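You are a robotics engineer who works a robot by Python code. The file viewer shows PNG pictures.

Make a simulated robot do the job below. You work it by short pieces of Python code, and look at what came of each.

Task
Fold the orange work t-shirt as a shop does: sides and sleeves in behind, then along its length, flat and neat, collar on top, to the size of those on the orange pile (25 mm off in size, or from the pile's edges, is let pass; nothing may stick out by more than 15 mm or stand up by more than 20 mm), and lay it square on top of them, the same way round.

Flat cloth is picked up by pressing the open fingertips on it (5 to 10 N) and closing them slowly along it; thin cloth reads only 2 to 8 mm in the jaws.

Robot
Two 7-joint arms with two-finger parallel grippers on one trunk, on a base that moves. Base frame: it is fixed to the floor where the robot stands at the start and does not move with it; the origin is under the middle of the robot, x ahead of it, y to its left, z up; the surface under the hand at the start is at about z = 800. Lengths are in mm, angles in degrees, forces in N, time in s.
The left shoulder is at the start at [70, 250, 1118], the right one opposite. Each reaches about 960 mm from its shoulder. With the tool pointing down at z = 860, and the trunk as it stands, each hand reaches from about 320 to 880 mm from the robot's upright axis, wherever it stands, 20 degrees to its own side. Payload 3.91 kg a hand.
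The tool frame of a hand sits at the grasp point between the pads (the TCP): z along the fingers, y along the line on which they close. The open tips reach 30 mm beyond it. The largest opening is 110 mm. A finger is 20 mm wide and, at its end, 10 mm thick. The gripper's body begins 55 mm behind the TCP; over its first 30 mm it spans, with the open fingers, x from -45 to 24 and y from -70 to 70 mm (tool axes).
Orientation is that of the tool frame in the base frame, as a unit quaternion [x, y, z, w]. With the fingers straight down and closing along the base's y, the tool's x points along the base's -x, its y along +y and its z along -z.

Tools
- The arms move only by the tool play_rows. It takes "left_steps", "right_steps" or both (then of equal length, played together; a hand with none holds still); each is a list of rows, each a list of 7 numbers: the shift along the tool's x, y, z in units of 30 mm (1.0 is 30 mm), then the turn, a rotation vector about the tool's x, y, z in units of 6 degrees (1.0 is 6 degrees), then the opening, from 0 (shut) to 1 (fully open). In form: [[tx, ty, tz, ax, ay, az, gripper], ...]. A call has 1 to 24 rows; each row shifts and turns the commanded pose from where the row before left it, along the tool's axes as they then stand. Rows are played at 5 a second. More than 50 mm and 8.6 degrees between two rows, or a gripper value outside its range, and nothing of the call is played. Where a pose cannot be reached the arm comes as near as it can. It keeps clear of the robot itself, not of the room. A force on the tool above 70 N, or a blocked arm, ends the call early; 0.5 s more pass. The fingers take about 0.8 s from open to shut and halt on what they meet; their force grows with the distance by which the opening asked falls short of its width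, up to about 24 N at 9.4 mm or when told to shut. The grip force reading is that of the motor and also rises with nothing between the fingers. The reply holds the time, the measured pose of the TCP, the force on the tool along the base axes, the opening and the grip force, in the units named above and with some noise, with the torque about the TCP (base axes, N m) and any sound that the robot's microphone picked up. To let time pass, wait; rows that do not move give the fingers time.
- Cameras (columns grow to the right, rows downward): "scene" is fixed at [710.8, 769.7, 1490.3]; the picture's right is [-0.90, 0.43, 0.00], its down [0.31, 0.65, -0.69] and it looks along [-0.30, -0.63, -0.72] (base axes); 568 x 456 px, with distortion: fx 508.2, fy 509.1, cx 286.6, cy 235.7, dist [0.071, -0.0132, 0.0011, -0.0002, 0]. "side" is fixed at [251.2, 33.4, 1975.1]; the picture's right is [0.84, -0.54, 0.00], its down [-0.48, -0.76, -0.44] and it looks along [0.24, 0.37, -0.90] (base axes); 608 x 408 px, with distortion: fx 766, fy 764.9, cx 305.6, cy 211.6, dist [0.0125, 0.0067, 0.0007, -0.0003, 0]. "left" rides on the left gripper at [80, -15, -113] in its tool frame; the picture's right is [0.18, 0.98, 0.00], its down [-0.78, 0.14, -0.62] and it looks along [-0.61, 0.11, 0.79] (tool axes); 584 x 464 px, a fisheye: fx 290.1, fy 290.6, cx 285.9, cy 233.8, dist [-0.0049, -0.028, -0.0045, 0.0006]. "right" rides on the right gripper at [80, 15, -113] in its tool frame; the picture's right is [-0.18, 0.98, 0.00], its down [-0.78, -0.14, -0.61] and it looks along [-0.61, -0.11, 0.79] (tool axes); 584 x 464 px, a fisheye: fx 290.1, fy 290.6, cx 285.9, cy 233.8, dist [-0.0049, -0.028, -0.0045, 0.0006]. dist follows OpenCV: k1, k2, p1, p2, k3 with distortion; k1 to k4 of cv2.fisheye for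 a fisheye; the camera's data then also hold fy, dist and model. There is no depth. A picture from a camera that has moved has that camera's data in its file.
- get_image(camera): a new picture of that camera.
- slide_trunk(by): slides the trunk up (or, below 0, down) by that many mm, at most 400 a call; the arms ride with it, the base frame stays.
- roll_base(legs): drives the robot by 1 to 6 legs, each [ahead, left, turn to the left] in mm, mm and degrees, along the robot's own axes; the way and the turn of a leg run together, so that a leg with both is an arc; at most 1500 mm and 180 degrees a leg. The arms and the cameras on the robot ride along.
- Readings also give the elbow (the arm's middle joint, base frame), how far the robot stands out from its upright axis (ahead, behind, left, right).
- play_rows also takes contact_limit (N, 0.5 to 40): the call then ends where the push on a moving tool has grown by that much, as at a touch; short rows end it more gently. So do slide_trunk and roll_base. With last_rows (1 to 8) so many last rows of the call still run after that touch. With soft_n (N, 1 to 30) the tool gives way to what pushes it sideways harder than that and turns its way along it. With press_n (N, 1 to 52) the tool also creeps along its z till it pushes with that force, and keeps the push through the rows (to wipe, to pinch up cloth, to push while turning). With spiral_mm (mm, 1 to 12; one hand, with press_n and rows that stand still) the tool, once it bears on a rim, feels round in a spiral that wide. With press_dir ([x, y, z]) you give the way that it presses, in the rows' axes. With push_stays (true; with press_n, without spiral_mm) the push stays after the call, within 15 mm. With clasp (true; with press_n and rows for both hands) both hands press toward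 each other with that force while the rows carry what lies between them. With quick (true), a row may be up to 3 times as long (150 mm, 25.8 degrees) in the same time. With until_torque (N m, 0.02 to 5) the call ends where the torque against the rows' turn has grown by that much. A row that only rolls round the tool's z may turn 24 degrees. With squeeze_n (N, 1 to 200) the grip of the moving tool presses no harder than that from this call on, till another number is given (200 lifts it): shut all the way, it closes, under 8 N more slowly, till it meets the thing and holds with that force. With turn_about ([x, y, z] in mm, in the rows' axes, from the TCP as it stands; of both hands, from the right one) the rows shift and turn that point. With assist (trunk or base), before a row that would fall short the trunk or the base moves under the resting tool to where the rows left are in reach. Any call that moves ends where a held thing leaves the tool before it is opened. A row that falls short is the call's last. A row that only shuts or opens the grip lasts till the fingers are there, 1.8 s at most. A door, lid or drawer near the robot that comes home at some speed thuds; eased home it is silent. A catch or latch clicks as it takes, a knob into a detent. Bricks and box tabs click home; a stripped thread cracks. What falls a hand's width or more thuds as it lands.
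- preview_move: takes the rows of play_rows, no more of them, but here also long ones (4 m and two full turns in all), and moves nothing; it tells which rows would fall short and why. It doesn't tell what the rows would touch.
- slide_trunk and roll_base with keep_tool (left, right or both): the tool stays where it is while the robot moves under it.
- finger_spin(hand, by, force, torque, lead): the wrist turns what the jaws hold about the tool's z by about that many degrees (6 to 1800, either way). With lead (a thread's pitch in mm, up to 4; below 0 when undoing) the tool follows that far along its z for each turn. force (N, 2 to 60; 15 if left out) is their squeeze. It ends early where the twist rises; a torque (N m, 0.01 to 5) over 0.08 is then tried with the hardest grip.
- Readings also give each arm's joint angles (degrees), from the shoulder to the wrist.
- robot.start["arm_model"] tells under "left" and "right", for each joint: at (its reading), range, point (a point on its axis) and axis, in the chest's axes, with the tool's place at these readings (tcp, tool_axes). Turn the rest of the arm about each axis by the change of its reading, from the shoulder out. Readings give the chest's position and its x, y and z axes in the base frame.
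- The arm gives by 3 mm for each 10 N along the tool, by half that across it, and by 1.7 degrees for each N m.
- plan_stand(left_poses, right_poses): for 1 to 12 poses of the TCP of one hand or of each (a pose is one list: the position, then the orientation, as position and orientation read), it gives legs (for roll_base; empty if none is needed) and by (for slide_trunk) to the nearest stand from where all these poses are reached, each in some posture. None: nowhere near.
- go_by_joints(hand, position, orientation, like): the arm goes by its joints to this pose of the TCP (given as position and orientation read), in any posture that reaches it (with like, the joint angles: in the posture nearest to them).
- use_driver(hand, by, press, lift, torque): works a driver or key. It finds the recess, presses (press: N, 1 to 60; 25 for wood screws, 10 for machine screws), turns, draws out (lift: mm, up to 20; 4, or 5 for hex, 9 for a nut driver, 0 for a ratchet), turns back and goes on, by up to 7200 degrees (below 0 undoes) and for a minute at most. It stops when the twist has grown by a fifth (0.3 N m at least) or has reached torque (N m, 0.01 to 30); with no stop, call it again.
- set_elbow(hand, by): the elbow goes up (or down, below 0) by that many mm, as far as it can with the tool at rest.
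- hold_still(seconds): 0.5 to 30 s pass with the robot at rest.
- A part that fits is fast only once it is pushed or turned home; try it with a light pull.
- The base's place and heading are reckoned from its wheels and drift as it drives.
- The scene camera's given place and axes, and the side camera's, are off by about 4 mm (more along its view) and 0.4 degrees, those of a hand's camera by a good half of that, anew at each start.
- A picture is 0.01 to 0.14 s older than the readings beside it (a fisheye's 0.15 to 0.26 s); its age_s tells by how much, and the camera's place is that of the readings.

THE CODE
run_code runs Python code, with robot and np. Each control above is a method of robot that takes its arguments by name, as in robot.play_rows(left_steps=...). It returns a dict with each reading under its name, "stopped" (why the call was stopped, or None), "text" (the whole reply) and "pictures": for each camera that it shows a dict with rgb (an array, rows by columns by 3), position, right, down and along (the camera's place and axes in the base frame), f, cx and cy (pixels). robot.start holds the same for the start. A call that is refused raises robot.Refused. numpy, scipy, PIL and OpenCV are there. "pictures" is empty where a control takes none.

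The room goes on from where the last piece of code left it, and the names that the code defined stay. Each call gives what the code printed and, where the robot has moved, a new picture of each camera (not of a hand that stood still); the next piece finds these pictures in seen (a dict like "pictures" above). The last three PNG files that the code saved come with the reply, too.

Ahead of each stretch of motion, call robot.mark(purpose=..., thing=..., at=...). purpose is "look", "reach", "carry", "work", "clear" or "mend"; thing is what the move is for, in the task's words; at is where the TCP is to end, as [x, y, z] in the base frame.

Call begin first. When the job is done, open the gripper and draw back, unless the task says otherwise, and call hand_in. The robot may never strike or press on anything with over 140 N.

Request:
begin()

```text
The code runs in /workdir/runs/start0.
t: 0.0
left_position: [454.0, 477.8, 1048.7]
left_orientation: [0.001, 1.0, 0.0, 0.003]
left_ft_force: [0.0, 0.0, 0.0]
left_ft_torque: [0.0, 0.0, 0.0]
left_finger_gap: 110.1
left_grasp_force: 0.1
left_joint angles: [137.7, 81.8, -122.4, 113.3, 101.3, -100.8, 30.6]
left_elbow: [127.0, 644.1, 1164.9]
right_position: [532.1, 82.5, 1142.8]
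right_orientation: [0.001, 1.0, 0.001, 0.001]
right_ft_force: [0.0, 0.0, 0.0]
right_ft_torque: [0.0, 0.0, 0.0]
right_finger_gap: 110.1
right_grasp_force: 0.0
right_joint angles: [112.7, 6.4, -86.4, 82.8, -68.4, 98.2, -101.2]
right_elbow: [438.1, -275.0, 1272.9]
trunk travel left (down, up): [-553.0, 387.0]
robot x, y, heading: [2.5, 4.6, -0.1]
stands out: [580.0, 290.0, 720.0, 340.0]
chest position: [3.9, 2.4, 1117.6]
chest axes: [[1.0, 0.0, -0.0034], [0.0, 1.0, -0.002], [0.0034, 0.002, 1.0]]
at 0 s; pictures: scene, right, left, side
```

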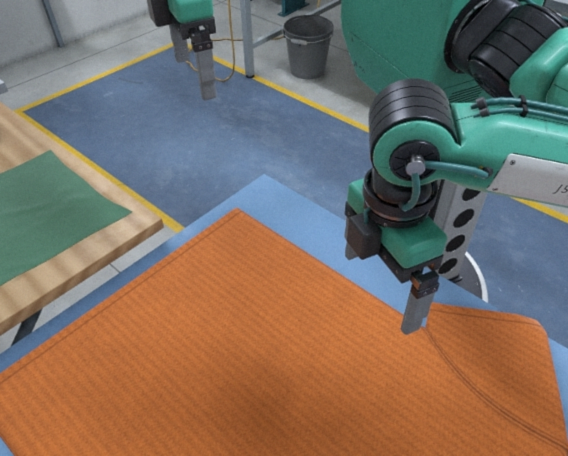

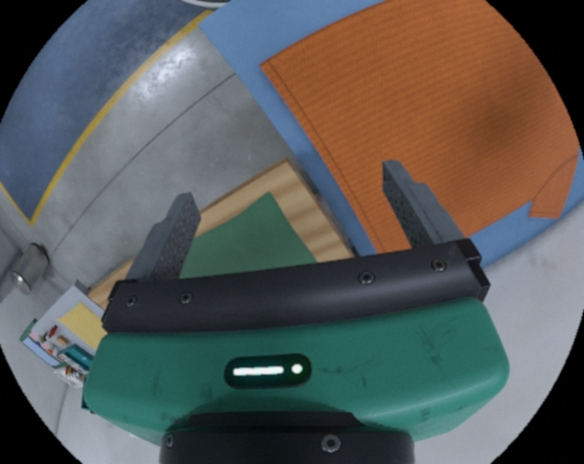

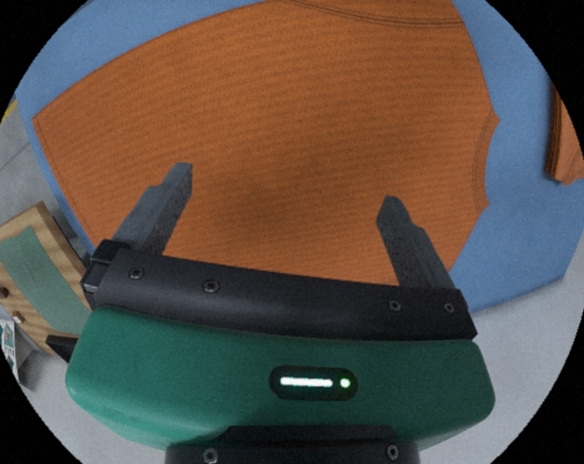

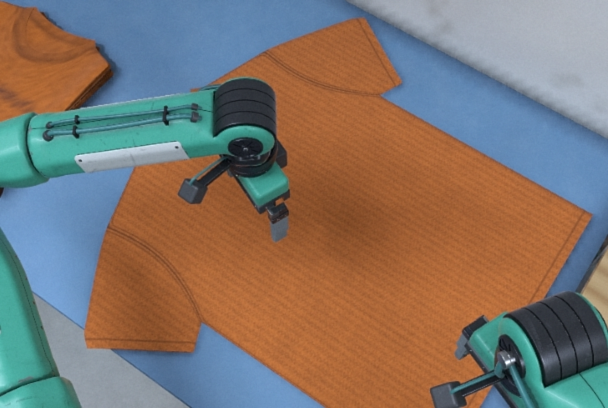

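```python
import numpy as np, cv2
from PIL import Image
print(robot.start.keys())
for k,v in robot.start['pictures'].items():
    print(k, {a:(b if a!='rgb' else b.shape) for a,b in v.items()})
print(robot.start['arm_model'])
print([m for m in dir(robot) if not m.startswith('_')])
```

```text
dict_keys(['stopped', 'text', 't', 'left_position', 'left_orientation', 'left_ft_force', 'left_ft_torque', 'left_finger_gap', 'left_grasp_force', 'left_joint angles', 'left_elbow', 'right_position', 'right_orientation', 'right_ft_force', 'right_ft_torque', 'right_finger_gap', 'right_grasp_force', 'right_joint angles', 'right_elbow', 'trunk travel left (down, up)', 'robot x, y, heading', 'stands out', 'chest position', 'chest axes', 'pictures', 'arm_model'])
scene {'position': array([ 710.8,  769.7, 1490.3]), 'right': array([-0.9023,  0.431 ,  0.    ]), 'down': array([ 0.3103,  0.6497, -0.694 ]), 'along': array([-0.2991, -0.6262, -0.72  ]), 'f': 508.2, 'cx': 286.6, 'cy': 235.7, 'fy': 509.1, 'dist': array([ 0.071 , -0.0132,  0.0011, -0.0002,  0.    ]), 'model': 'radial', 'age_s': 0.034, 'rgb': (456, 568, 3)}
right {'position': array([ 453.1,   96.5, 1255.2]), 'right': array([1.797e-01, 9.837e-01, 5.000e-04]), 'down': array([ 0.7749, -0.1418,  0.6159]), 'along': array([ 0.606 , -0.1102, -0.7878]), 'f': 290.1, 'cx': 285.9, 'cy': 233.8, 'fy': 290.6, 'dist': array([-0.0049, -0.028 , -0.0045,  0.0006]), 'model': 'fisheye', 'age_s': 0.22, 'rgb': (464, 584, 3)}
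left {'position': array([ 372.5,  463.4, 1161. ]), 'right': array([-0.1767,  0.9843, -0.0021]), 'down': array([0.7713, 0.1398, 0.6209]), 'along': array([ 0.6115,  0.1081, -0.7839]), 'f': 290.1, 'cx': 285.9, 'cy': 233.8, 'fy': 290.6, 'dist': array([-0.0049, -0.028 , -0.0045,  0.0006]), 'model': 'fisheye', 'age_s': 0.215, 'rgb': (464, 584, 3)}
side {'position': array([ 251.2,   33.4, 1975.1]), 'right': array([ 0.8421, -0.5393,  0.    ]), 'down': array([-0.4837, -0.7554, -0.442 ]), 'along': array([ 0.2383,  0.3722, -0.897 ]), 'f': 766.0, 'cx': 305.6, 'cy': 211.6, 'fy': 764.9, 'dist': array([ 0.0125,  0.0067,  0.0007, -0.0003,  0.    ]), 'model': 'radial', 'age_s': 0.027, 'rgb': (408, 608, 3)}
{'left': {'at': [137.73, 81.85, -122.39, 113.29, 101.28, -100.8, 30.62], 'range': [[-66.0, 170.0], [-23.0, 147.0], [-147.0, 147.0], [2.0, 144.0], [-164.0, 164.0], [-115.0, 115.0], [-172.0, 172.0]], 'point': [[66.2, 172.2, 0.9], [66.2, 247.8, 1.1], [77.6, 366.5, 13.9], [123.4, 641.2, 49.2], [232.4, 599.0, 76.6], [444.3, 472.8, 126.3], [445.1, 473.0, 71.3]], 'axis': [[0.0, -1.0, -0.002], [-0.7423, -0.0014, 0.6701], [-0.095, -0.9897, -0.1073], [0.2715, 0.0779, -0.9593], [-0.8421, 0.5018, -0.1976], [-0.5101, -0.8601, -0.0104], [-0.0142, -0.0036, 0.9999]], 'slides': [False, False, False, False, False, False, False], 'tcp': [447.0, 473.5, -63.7], 'tool_axes': [[-0.9999, 0.0011, -0.0142], [0.001, 1.0, 0.0036], [0.0142, 0.0036, -0.9999]]}, 'right': {'at': [112.71, 6.38, -86.44, 82.85, -68.36, 98.24, -101.17], 'range': [[-66.0, 170.0], [-23.0, 147.0], [-147.0, 147.0], [2.0, 144.0], [-164.0, 164.0], [-115.0, 115.0], [-172.0, 172.0]], 'point': [[66.2, -176.6, 0.2], [66.2, -252.2, 0.1], [176.1, -265.7, 46.4], [434.0, -277.2, 156.7], [474.6, -167.0, 181.8], [522.8, 77.1, 219.5], [523.2, 77.4, 164.5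]], 'axis': [[0.0, -1.0, -0.002], [0.3891, 0.0019, -0.9212], [0.9155, -0.1118, 0.3865], [-0.3947, -0.0635, 0.9166], [0.1914, 0.97, 0.1496], [-0.9809, 0.1945, -0.0066], [0.0077, 0.005, -1.0]], 'slides': [False, False, False, False, False, False, False], 'tcp': [524.2, 78.0, 29.5], 'tool_axes': [[-1.0, 0.0009, -0.0077], [0.0008, 1.0, 0.005], [0.0077, 0.005, -1.0]]}}
['Refused', 'start']
at 0 s; pictures: none, as the robot has not moved
```

```python
def proj(c,P):
    P=np.asarray(P,float); sh=P.shape[:-1]; P=P.reshape(-1,3)-c['position']
    X=P@c['right'];Y=P@c['down'];Z=P@c['along']
    d=c['dist']
    if c['model']=='fisheye':
        r=np.hypot(X,Y); th=np.arctan2(r,Z)
        td=th*(1+d[0]*th**2+d[1]*th**4+d[2]*th**6+d[3]*th**8)
        s=td/np.maximum(r,1e-9); x=X*s;y=Y*s
        bad=th>1.35
    else:
        x0=X/Z;y0=Y/Z;r2=x0**2+y0**2
        k=1+d[0]*r2+d[1]*r2**2+d[4]*r2**3
        x=x0*k+2*d[2]*x0*y0+d[3]*(r2+2*x0**2); y=y0*k+d[2]*(r2+2*y0**2)+2*d[3]*x0*y0
        bad=(Z<=0)|(r2>1.5)
    uv=np.stack([c['cx']+c['f']*x,c['cy']+c['fy']*y],-1)
    uv[bad]=-1e4
    return uv.reshape(sh+(2,))
def ray(c,u,v):
    K=np.array([[c['f'],0,c['cx']],[0,c['fy'],c['cy']],[0,0,1]])
    p=np.array([[[u,v]]],float)
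    if c['model']=='fisheye':
        xd=(u-c['cx'])/c['f'];yd=(v-c['cy'])/c['fy'];td=np.hypot(xd,yd);th=td;d=c['dist']
        for i in range(50):
            th=td/(1+d[0]*th**2+d[1]*th**4+d[2]*th**6+d[3]*th**8)
        v3=np.array([np.sin(th)*xd/max(td,1e-9),np.sin(th)*yd/max(td,1e-9),np.cos(th)])
    else:
        q=cv2.undistortPoints(p,K,np.array(c['dist'],float))[0,0]; v3=np.array([q[0],q[1],1])
    w=v3[0]*c['right']+v3[1]*c['down']+v3[2]*c['along']
    return w/np.linalg.norm(w)
def hit(c,u,v,z=800):
    w=ray(c,u,v); return c['position']+w*(z-c['position'][2])/w[2]
def tri(obs):
    A=np.zeros((3,3));b=np.zeros(3)
    for c,u,v in obs:
        w=ray(c,u,v);M=np.eye(3)-np.outer(w,w);A+=M;b+=M@c['position']
    P=np.linalg.solve(A,b)
    return P,[float(np.linalg.norm(np.cross(P-c['position'],ray(c,u,v)))) for c,u,v in obs]
def top(c,xr=(0,1200),yr=(-100,1300),z=800,s=1.5,grid=100):
    # x up, y left
    xs=np.arange(xr[1],xr[0],-s);ys=np.arange(yr[1],yr[0],-s)
    Y,X=np.meshgrid(ys,xs)
    uv=proj(c,np.stack([X,Y,np.full_like(X,z)],-1)).astype(np.float32)
    im=cv2.remap(np.ascontiguousarray(c['rgb']),uv[...,0],uv[...,1],cv2.INTER_CUBIC)
    if grid:
        ov=im.copy()
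        for x in np.arange(np.ceil(xr[0]/grid)*grid,xr[1],grid):
            r=int((xr[1]-x)/s);cv2.line(ov,(0,r),(im.shape[1],r),(255,255,255),1)
        for y in np.arange(np.ceil(yr[0]/grid)*grid,yr[1],grid):
            r=int((yr[1]-y)/s);cv2.line(ov,(r,0),(r,im.shape[0]),(255,255,255),1)
        im=cv2.addWeighted(ov,0.3,im,0.7,0)
        for x in np.arange(np.ceil(xr[0]/grid)*grid,xr[1],grid):
            r=int((xr[1]-x)/s);cv2.putText(im,str(int(x)),(0,r),0,0.4,(255,255,0),1)
        for y in np.arange(np.ceil(yr[0]/grid)*grid,yr[1],grid):
            r=int((yr[1]-y)/s);cv2.putText(im,str(int(y)),(r,12),0,0.4,(255,255,0),1)
    return im
def save(n,im): Image.fromarray(im).save(n)
S0=robot.start['pictures']
save('a.png',top(S0['side']));save('b.png',top(S0['scene']));save('c.png',top(S0['left']))
```

```text
at 0 s; pictures: a.png, b.png, c.png
```

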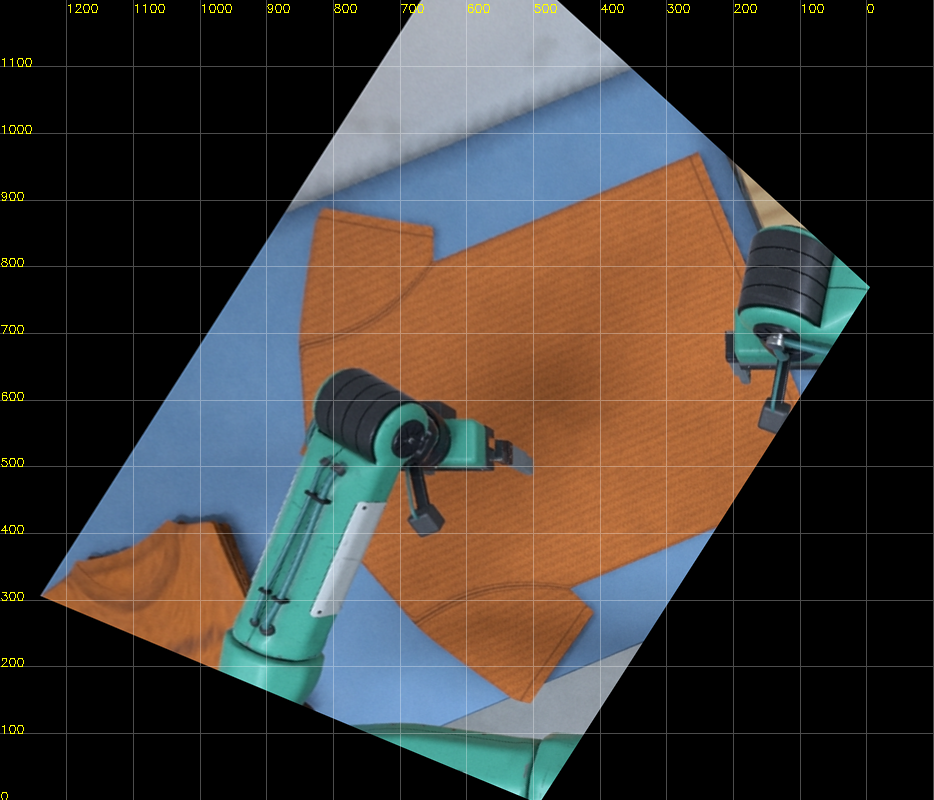

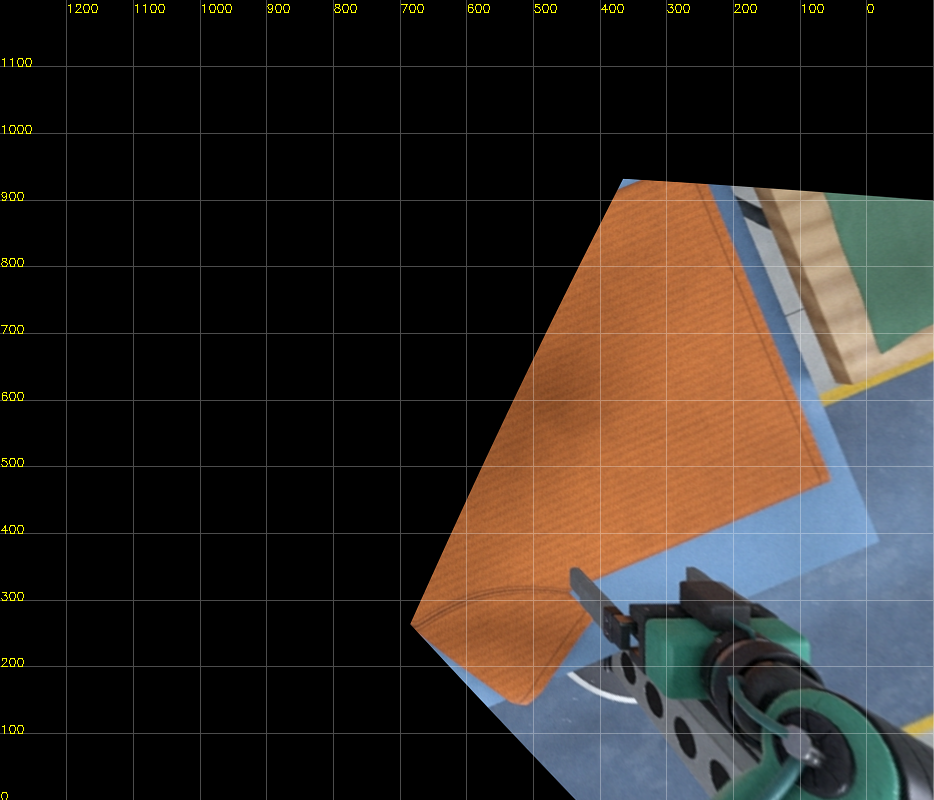

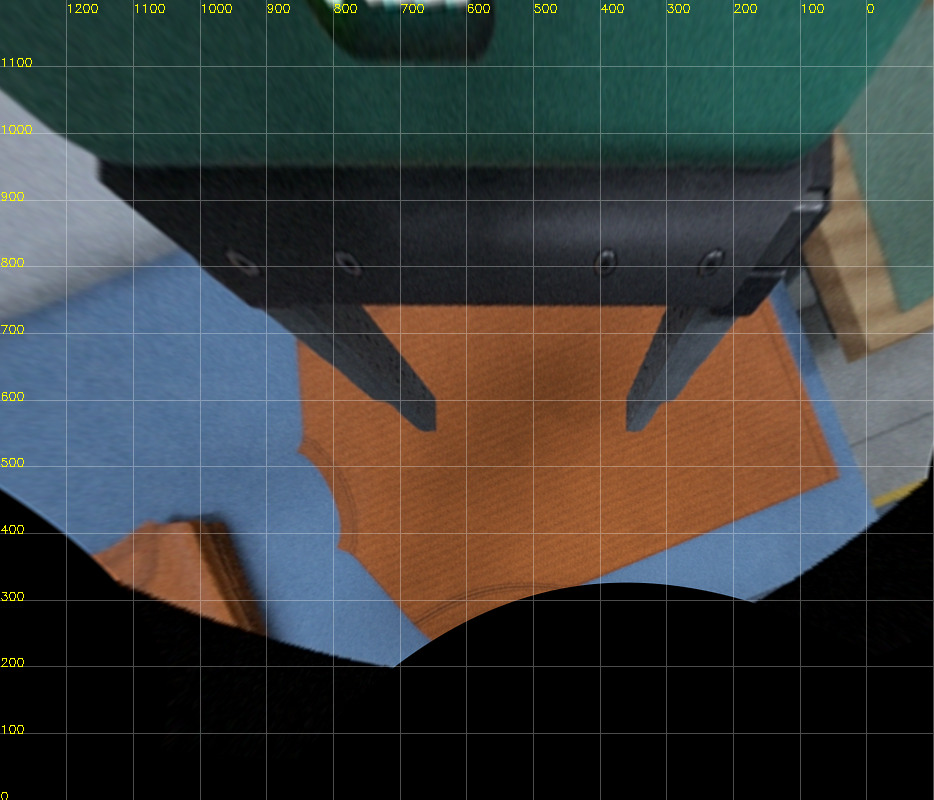

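```python
def zoom(c,box,k=3):
    im=c['rgb'][box[1]:box[3],box[0]:box[2]]
    return cv2.resize(im,None,fx=k,fy=k,interpolation=cv2.INTER_CUBIC)
save('a.png',zoom(S0['side'],(0,0,608,408),2))
save('b.png',zoom(S0['scene'],(0,0,568,456),2))
save('c.png',zoom(S0['left'],(380,0,584,330),3))
```

```text
at 0 s; pictures: a.png, b.png, c.png
```

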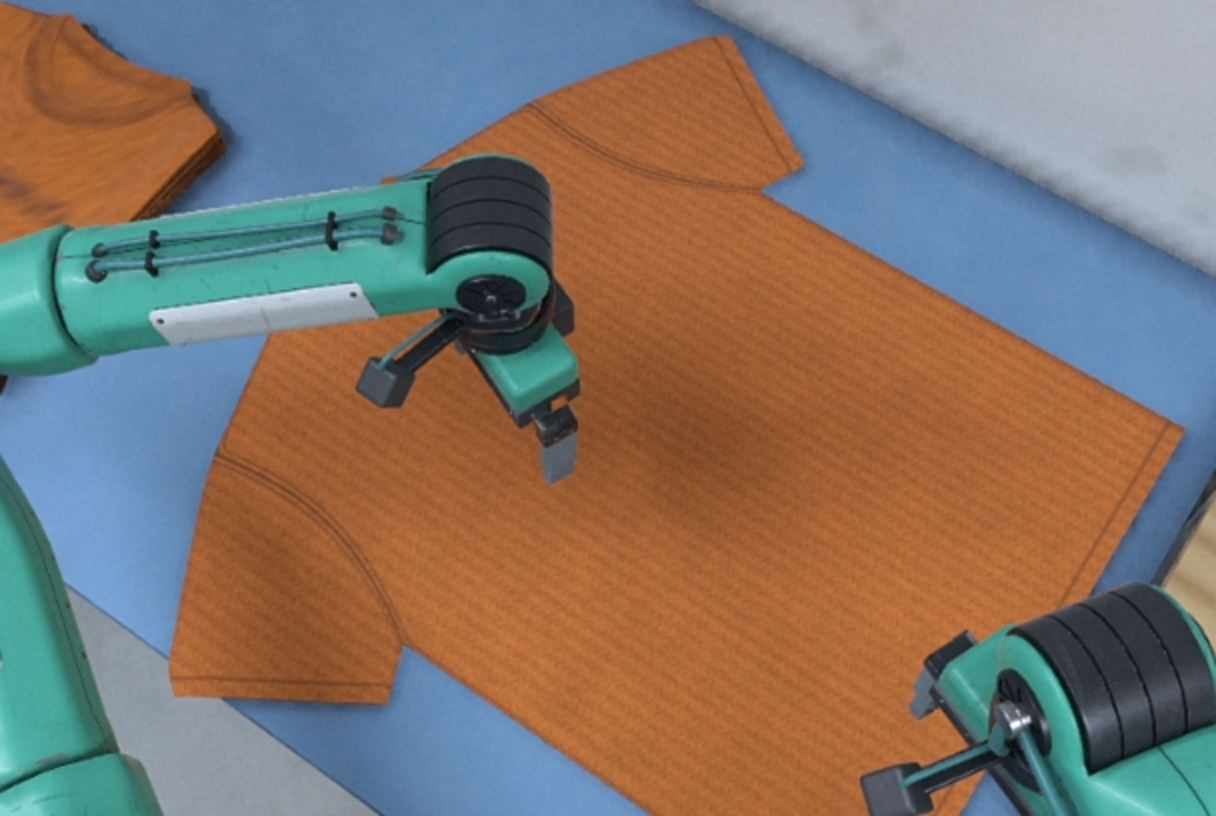

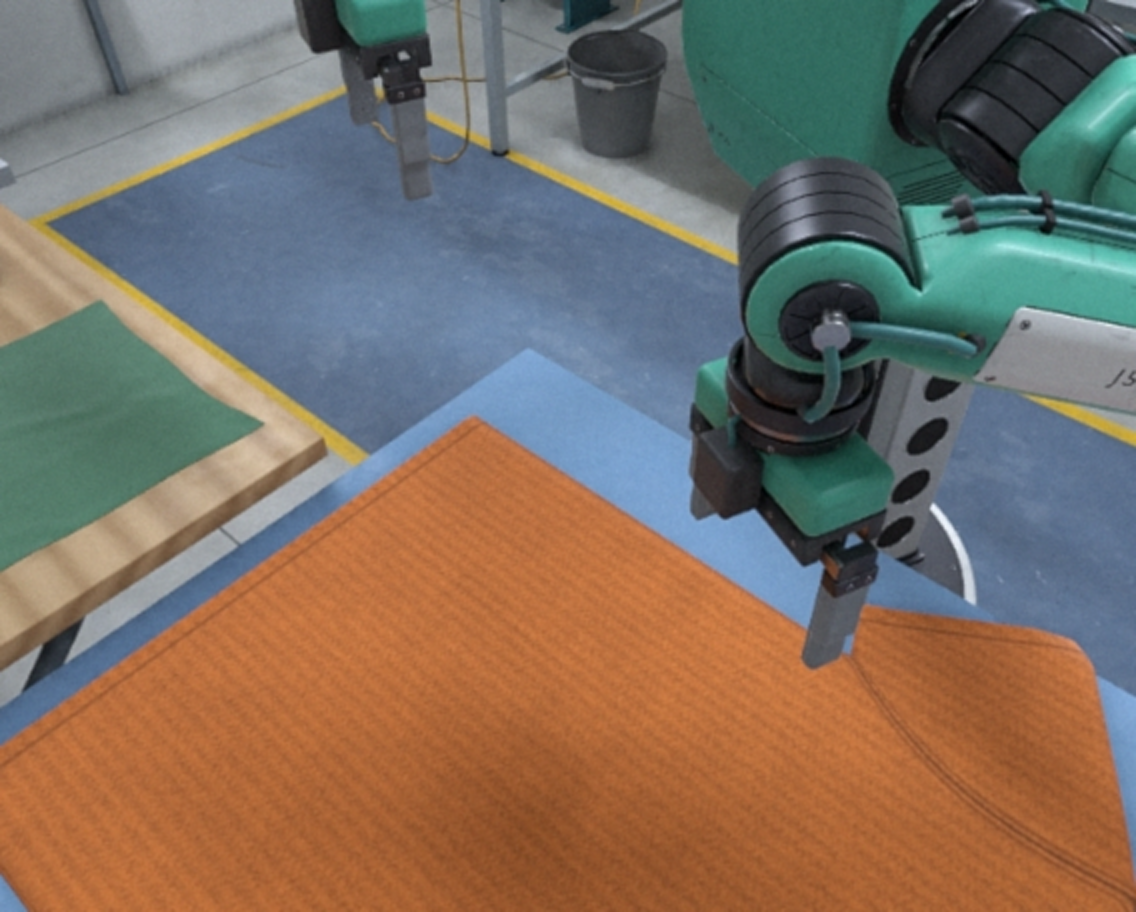

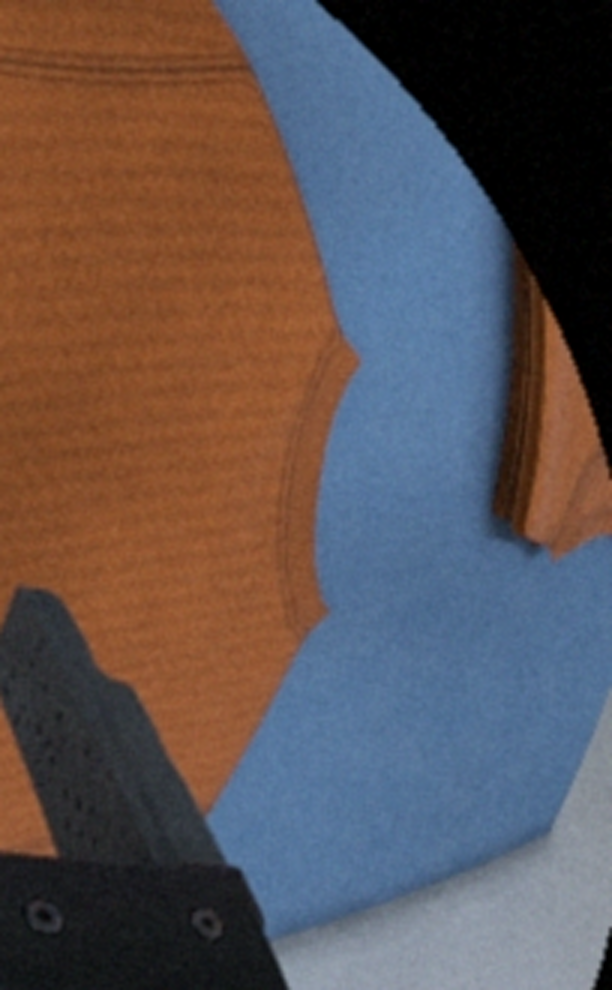

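```python
print('hem near',tri([(S0['scene'],237.5,208),(S0['right'],261,65),(S0['left'],32.5,120)]))
print('table corner',tri([(S0['scene'],264.5,174),(S0['right'],198,26)]))
print('armpit near',tri([(S0['scene'],426,327),(S0['side'],202,322.5)]))
print('sleeve near low',tri([(S0['scene'],430,303),(S0['side'],194,351.5)]))
print('neck far',tri([(S0['left'],489,203),(S0['side'],191,90)]))
for n,c,u,v in [('hemnear','scene',237.5,208),('hemfar','side',592,215),('armpit far','side',381,95),('armpit near','side',202,322.5),('slv far lo','side',402,82),('slv far hi','side',364,18),('sh far','side',265,52),('sh near','side',108,226),('slv near lo','side',194,351.5),('slv near hi','side',87,347),('tcorner','scene',264.5,174),('tedge','scene',568,349),('tedge','side',33,292),('tedge','side',190,407),('faredge','side',348,0),('faredge','side',607,137),('neckn','left',499.5,120),('neckf','left',489,203)]:
    print(n,hit(S0[c],u,v,802).round(0))
```

```text
hem near (array([482.21228143,  56.30987801, 805.1305134 ]), [5.595806679975758, 2.36500172579468, 4.87044820951188])
table corner (array([387.38657095, -26.79901473, 791.34487405]), [3.732778080186214, 3.7327780801862303])
armpit near (array([314.50054415, 446.17518568, 801.24254836]), [4.173493732179921, 4.173493732179892])
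sleeve near low (array([280.85551085, 411.19015996, 802.44460291]), [4.161936438252263, 4.161936438252164])
neck far (array([516.80843907, 838.38819581, 813.6378166 ]), [0.31617019324042817, 0.3161701932407509])
hemnear [480.  60. 802.]
hemfar [970. 252. 802.]
armpit far [810. 647. 802.]
armpit near [318. 443. 802.]
slv far lo [859. 650. 802.]
slv far hi [886. 814. 802.]
sh far [681. 847. 802.]
sh near [267. 677. 802.]
slv near lo [284. 409. 802.]
slv near hi [147. 505. 802.]
tcorner [389. -13. 802.]
tedge [141. 571. 802.]
tedge [113. 636. 802.]
tedge [237. 336. 802.]
faredge [885. 868. 802.]
faredge [1098.  355.  802.]
neckn [379. 792. 802.]
neckf [521. 851. 802.]
at 0 s; pictures: none, as the robot has not moved
```

```python
TH=np.radians(22.5)
EA=np.array([np.cos(TH),np.sin(TH),0]);EB=np.array([-np.sin(TH),np.cos(TH),0]);EZ=np.array([0,0,1.])
RT=np.stack([EA,EB,EZ],1)
def W(p): return np.asarray(p,float)@RT.T
def T(p): return np.asarray(p,float)@RT
def topT(c,ar=(250,1200),br=(-250,1250),z=802,s=1.5,grid=100):
    xs=np.arange(ar[1],ar[0],-s);ys=np.arange(br[1],br[0],-s)
    Y,X=np.meshgrid(ys,xs)
    uv=proj(c,W(np.stack([X,Y,np.full_like(X,z)],-1))).astype(np.float32)
    im=cv2.remap(np.ascontiguousarray(c['rgb']),uv[...,0],uv[...,1],cv2.INTER_CUBIC)
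    if grid:
        ov=im.copy()
        gx=np.arange(np.ceil(ar[0]/grid)*grid,ar[1],grid);gy=np.arange(np.ceil(br[0]/grid)*grid,br[1],grid)
        for x in gx:
            r=int(round((ar[1]-x)/s));cv2.line(ov,(0,r),(im.shape[1],r),(255,255,255),1)
        for y in gy:
            r=int(round((br[1]-y)/s));cv2.line(ov,(r,0),(r,im.shape[0]),(255,255,255),1)
        im=cv2.addWeighted(ov,0.25,im,0.75,0)
        for x in gx:
            r=int((ar[1]-x)/s);cv2.putText(im,str(int(x)),(0,r),0,0.4,(255,255,0),1)
        for y in gy:
            r=int((br[1]-y)/s);cv2.putText(im,str(int(y)),(r,12),0,0.4,(255,255,0),1)
    return im
for n,c,u,v in [('hemnear','scene',237.5,208),('hemfar','side',592,215),('armpit far','side',381,95),('armpit near','side',202,322.5),('slv far lo','side',402,82),('slv far hi','side',364,18),('sh far','side',265,52),('sh near','side',108,226),('slv near lo','side',194,351.5),('slv near hi','side',87,347),('tcorner','scene',264.5,174),('tedge','scene',568,349),('tedge','side',33,292),('tedge','side',190,407),('faredge','side',348,0),('faredge','side',607,137),('neckn','left',499.5,120),('neckf','left',489,203),('neckf','side',191,90),('tfar corner','left',563,277)]:
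    print(n,T(hit(S0[c],u,v,802)).round(0))
print('pile corner',T(tri([(S0['left'],555,179),(S0['side'],108,64)])[0]), tri([(S0['left'],555,179),(S0['side'],108,64)])[1])
print('pile corner2',T(tri([(S0['left'],565,186),(S0['side'],95,41)])[0]))
save('a.png',topT(S0['side']));save('b.png',topT(S0['right']));save('c.png',topT(S0['side'],ar=(400,900),br=(600,1100),z=835,s=0.7,grid=50))
```

```text
hemnear [ 466. -128.  802.]
hemfar [ 992. -138.  802.]
armpit far [996. 288. 802.]
armpit near [463. 288. 802.]
slv far lo [1043.  272.  802.]
slv far hi [1130.  413.  802.]
sh far [953. 522. 802.]
sh near [506. 524. 802.]
slv near lo [419. 269. 802.]
slv near hi [329. 411. 802.]
tcorner [ 354. -161.  802.]
tedge [349. 473. 802.]
tedge [347. 544. 802.]
tedge [348. 220. 802.]
faredge [1150.  463.  802.]
faredge [1150.  -92.  802.]
neckn [653. 587. 802.]
neckf [807. 587. 802.]
neckf [804. 583. 802.]
tfar corner [1154. 1043.  802.]
pile corner [740.50464638 713.70845722 851.30476434] [1.123461716009822, 1.1234617160097857]
pile corner2 [769.30536912 776.10816136 840.67007883]
at 0 s; pictures: a.png, b.png, c.png
```

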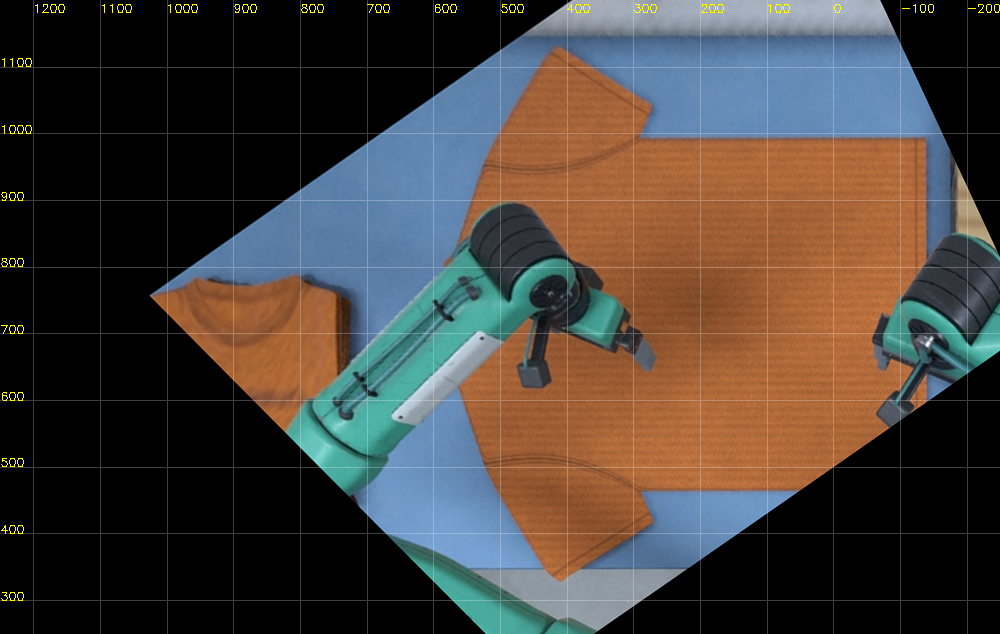

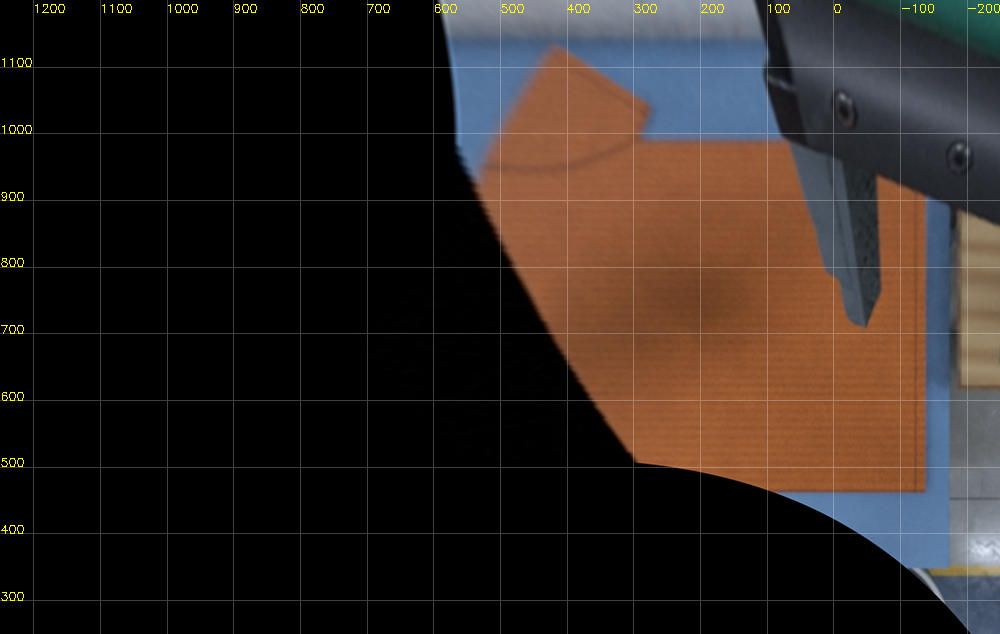

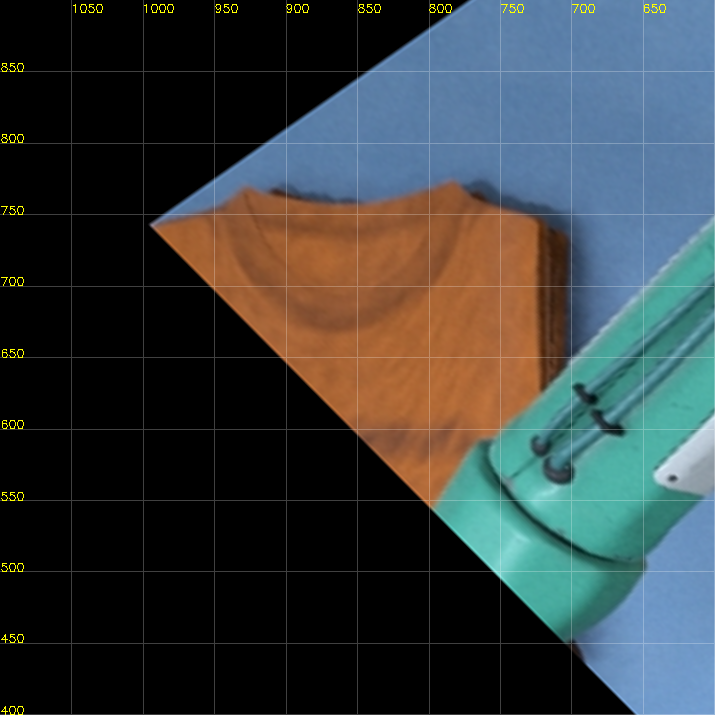

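```python
from scipy.spatial.transform import Rotation as Rot, Slerp
c=S0['scene'];im=zoom(c,(0,0,568,456),2).copy()
def draw(im,c,P,col,k=2,off=(0,0)):
    uv=(proj(c,np.array(P,float))-np.array(off)+0.5)*k-0.5
    for i in range(len(uv)-1):
        if uv[i].min()>-5000 and uv[i+1].min()>-5000: cv2.line(im,tuple(uv[i].astype(int)),tuple(uv[i+1].astype(int)),col,1)
draw(im,c,[[2,4,z] for z in range(0,1300,50)],(255,0,0))
t=np.linspace(0,2*np.pi,60)
for r,z,col in [(290,300,(255,255,0)),(290,0,(0,255,255)),(150,800,(255,0,255)),(200,1000,(255,255,255))]:
    draw(im,c,np.stack([r*np.cos(t),r*np.sin(t),np.full_like(t,z)],1),col)
save('a.png',im)
def Rtool(yaw=0,pitch=0,roll=0):
    # table frame; yaw about z, pitch>0: fingers lean toward +a (after yaw); roll>0: lean toward +b
    R0=np.array([[-1,0,0],[0,1,0],[0,0,-1.]])
    return RT@Rot.from_euler('z',yaw,degrees=True).as_matrix()@Rot.from_euler('x',roll,degrees=True).as_matrix()@Rot.from_euler('y',-pitch,degrees=True).as_matrix()@R0
def pose(p,R): return list(map(float,W(p)))+list(map(float,Rot.from_matrix(R).as_quat()))
print(T(Rtool(0,30)[:,2]))
for pt in (0,20,35):
    r=robot.plan_stand(left_poses=[pose([1090,400,830],Rtool(0,pt)),pose([640,400,830],Rtool(0,45))],right_poses=[pose([975,-115,830],Rtool(0,pt)),pose([750,-115,830],Rtool(0,45))])
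    print(pt,r)
```

```text
[ 5.00000000e-01 -8.70473125e-18 -8.66025404e-01]
0 {'stopped': None, 'text': 'legs: [[375.0, 75.0, 0.0], [0.0, 0.0, 15.0]]\nby: 0.0', 'legs': [[375.0, 75.0, 0.0], [0.0, 0.0, 15.0]], 'by': 0.0, 'pictures': {}}
20 {'stopped': None, 'text': 'legs: [[375.0, 75.0, 0.0], [0.0, 0.0, 15.0]]\nby: 0.0', 'legs': [[375.0, 75.0, 0.0], [0.0, 0.0, 15.0]], 'by': 0.0, 'pictures': {}}
35 {'stopped': None, 'text': 'legs: [[300.0, 150.0, 0.0]]\nby: 100.0', 'legs': [[300.0, 150.0, 0.0]], 'by': 100.0, 'pictures': {}}
at 0 s; pictures: scene, side, a.png
```

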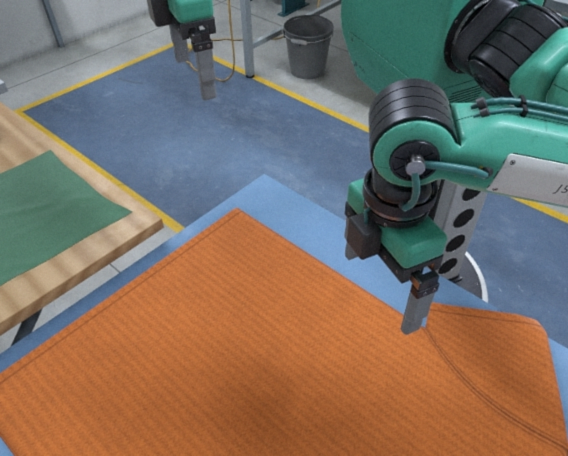

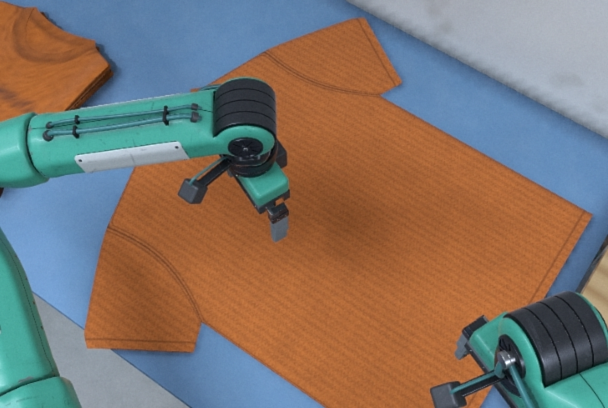

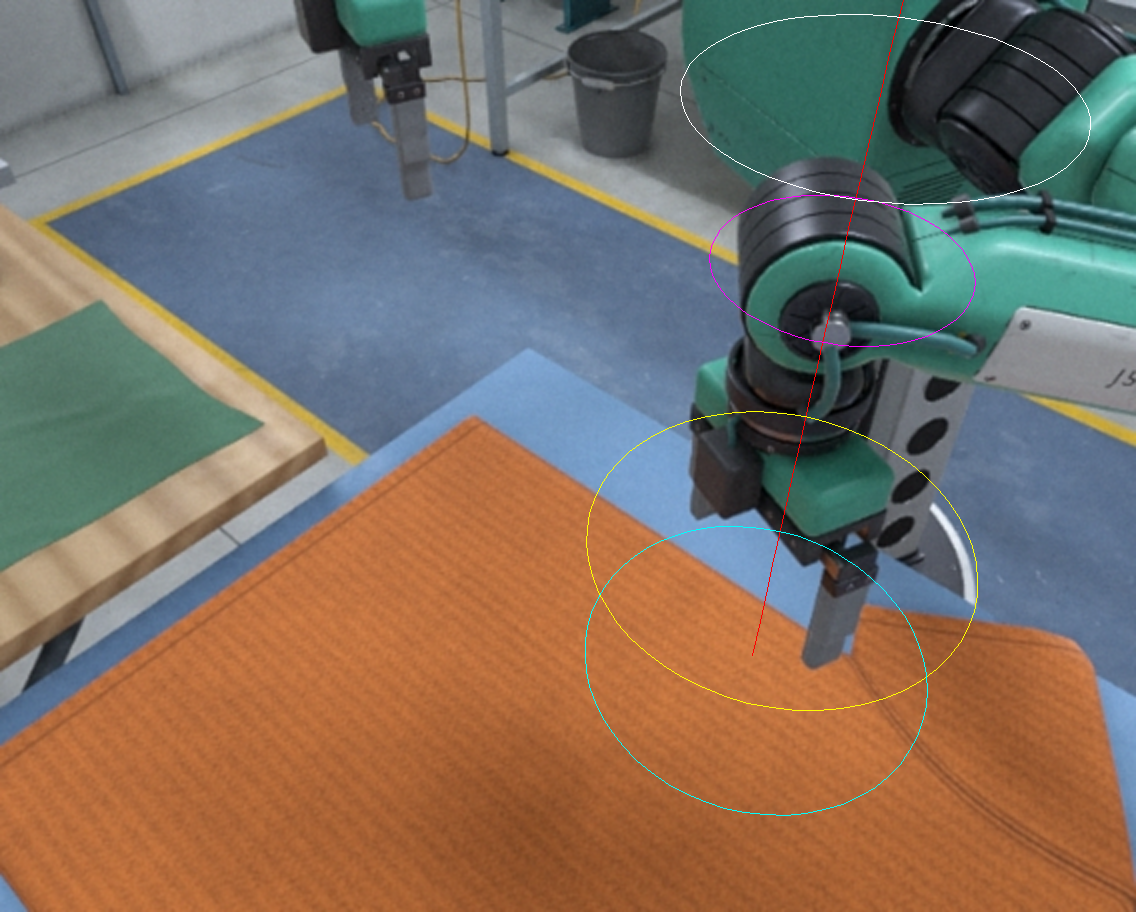

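```python
last=robot.start
def upd(r):
    global last
    for k in r:
        if k!='pictures': last[k]=r[k]
    return r
last=dict(robot.start)
def leg_to(a,b,head):
    x,y,h=last['robot x, y, heading']
    P=W([a,b,0]);d=Rot.from_euler('z',-h,degrees=True).apply(P-np.array([x,y,0]))[:2]
    th=np.radians(head+22.5-h)
    V=np.eye(2) if abs(th)<1e-4 else np.array([[np.sin(th),-(1-np.cos(th))],[1-np.cos(th),np.sin(th)]])/th
    u=np.linalg.solve(V,d)
    return [float(u[0]),float(u[1]),float(np.degrees(th))]
def show(r=None):
    r=r or last
    print('t',r.get('t'),'stopped',r.get('stopped'))
    for h in('left','right'):
        if h+'_position' in r:
            print(h,'T',T(r[h+'_position']).round(1),'z-axis',T(Rot.from_quat(r[h+'_orientation']).as_matrix()[:,2]).round(2),'y-axis',T(Rot.from_quat(r[h+'_orientation']).as_matrix()[:,1]).round(2),'F',T(r[h+'_ft_force']).round(1),'gap',r[h+'_finger_gap'],'gf',r[h+'_grasp_force'],'q',r[h+'_joint angles'],'elb',T(r[h+'_elbow']).round(0))
    x,y,hd=last['robot x, y, heading'];print('base',T([x,y,0])[:2].round(1),round(hd-22.5,1),'chest z',last['chest position'][2])
lg=leg_to(20,140,0);print(lg)
robot.mark(purpose='reach',thing='orange work t-shirt',at=list(map(float,W([472,613,1049]))))
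r=upd(robot.roll_base(legs=[lg]));print(r['text']);show()
```

```text
[-11.23874954920687, 138.07151343384572, 22.600000000000005]
t: 2.2
left_position: [194.5, 749.6, 1049.2]
left_orientation: [-0.199, 0.98, 0.001, 0.003]
left_ft_force: [0.0, -0.2, -0.1]
left_ft_torque: [0.01, 0.0, 0.0]
left_finger_gap: 110.1
left_grasp_force: 0.1
left_joint angles: [137.7, 81.8, -122.3, 113.2, 101.4, -100.8, 30.6]
left_elbow: [-170.8, 775.2, 1165.9]
right_position: [420.5, 416.4, 1143.2]
right_orientation: [-0.199, 0.98, 0.0, 0.0]
right_ft_force: [-0.1, 0.1, 0.2]
right_ft_torque: [-0.02, -0.02, 0.0]
right_finger_gap: 110.1
right_grasp_force: 0.0
right_joint angles: [112.7, 6.4, -86.4, 82.8, -68.3, 98.3, -101.2]
right_elbow: [474.1, 51.9, 1273.3]
trunk travel left (down, up): [-553.0, 387.0]
robot x, y, heading: [-37.4, 135.5, 23.2]
stands out: [580.0, 290.0, 720.0, 340.0]
chest position: [-34.2, 135.8, 1117.6]
chest axes: [[0.9201, 0.3916, -0.0035], [-0.3916, 0.9201, -0.0015], [0.0026, 0.0027, 1.0]]
t 2.2 stopped None
left T [ 466.6  618.1 1049.2] z-axis [ 0.01  0.   -1.  ] y-axis [-0.01  1.    0.  ] F [-0.1 -0.2 -0.1] gap 110.1 gf 0.1 q [137.7, 81.8, -122.3, 113.2, 101.4, -100.8, 30.6] elb [ 139.  782. 1166.]
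right T [ 547.8  223.8 1143.2] z-axis [ 0.  0. -1.] y-axis [-0.01  1.    0.  ] F [-0.1  0.1  0.2] gap 110.1 gf 0.0 q [112.7, 6.4, -86.4, 82.8, -68.3, 98.3, -101.2] elb [ 458. -133. 1273.]
base [ 17.3 139.5] 0.7 chest z 1117.6
at 2 s; pictures: scene, right, left, side
```

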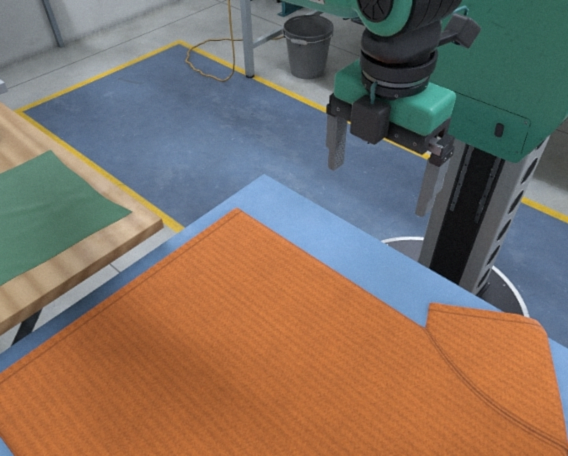

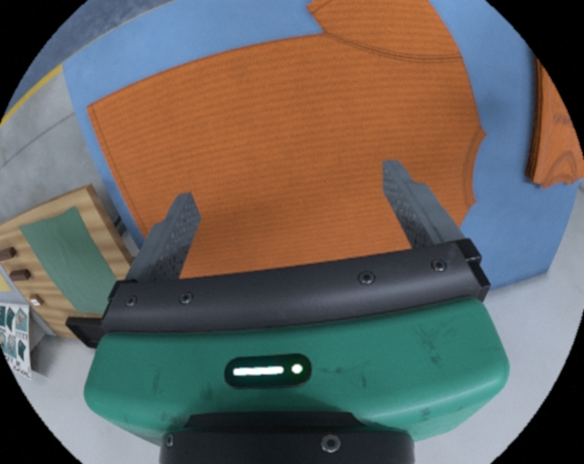

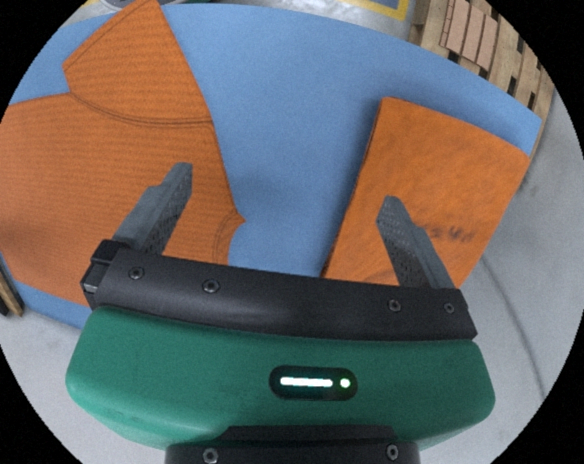

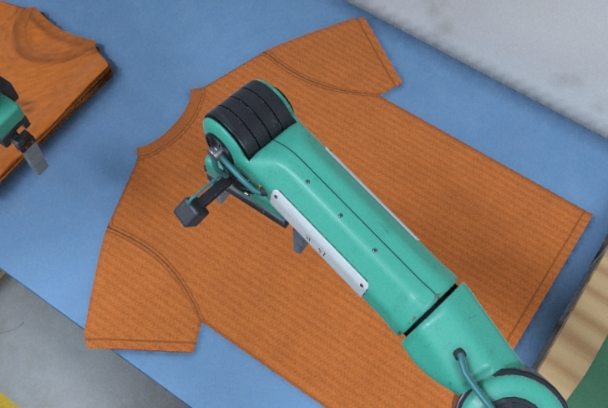

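```python
S1=dict(seen)
save('a.png',np.hstack([topT(S1[k],ar=(300,850),br=(600,1100),z=845,s=0.9,grid=50) for k in('left','side','right')]))
save('b.png',zoom(S1['left'],(300,0,584,300),3))
save('c.png',np.vstack([topT(S1[k],ar=(250,1200),br=(-250,1100),z=802,s=1.7,grid=100) for k in('left','right')]))
```

```text
at 2 s; pictures: a.png, b.png, c.png
```

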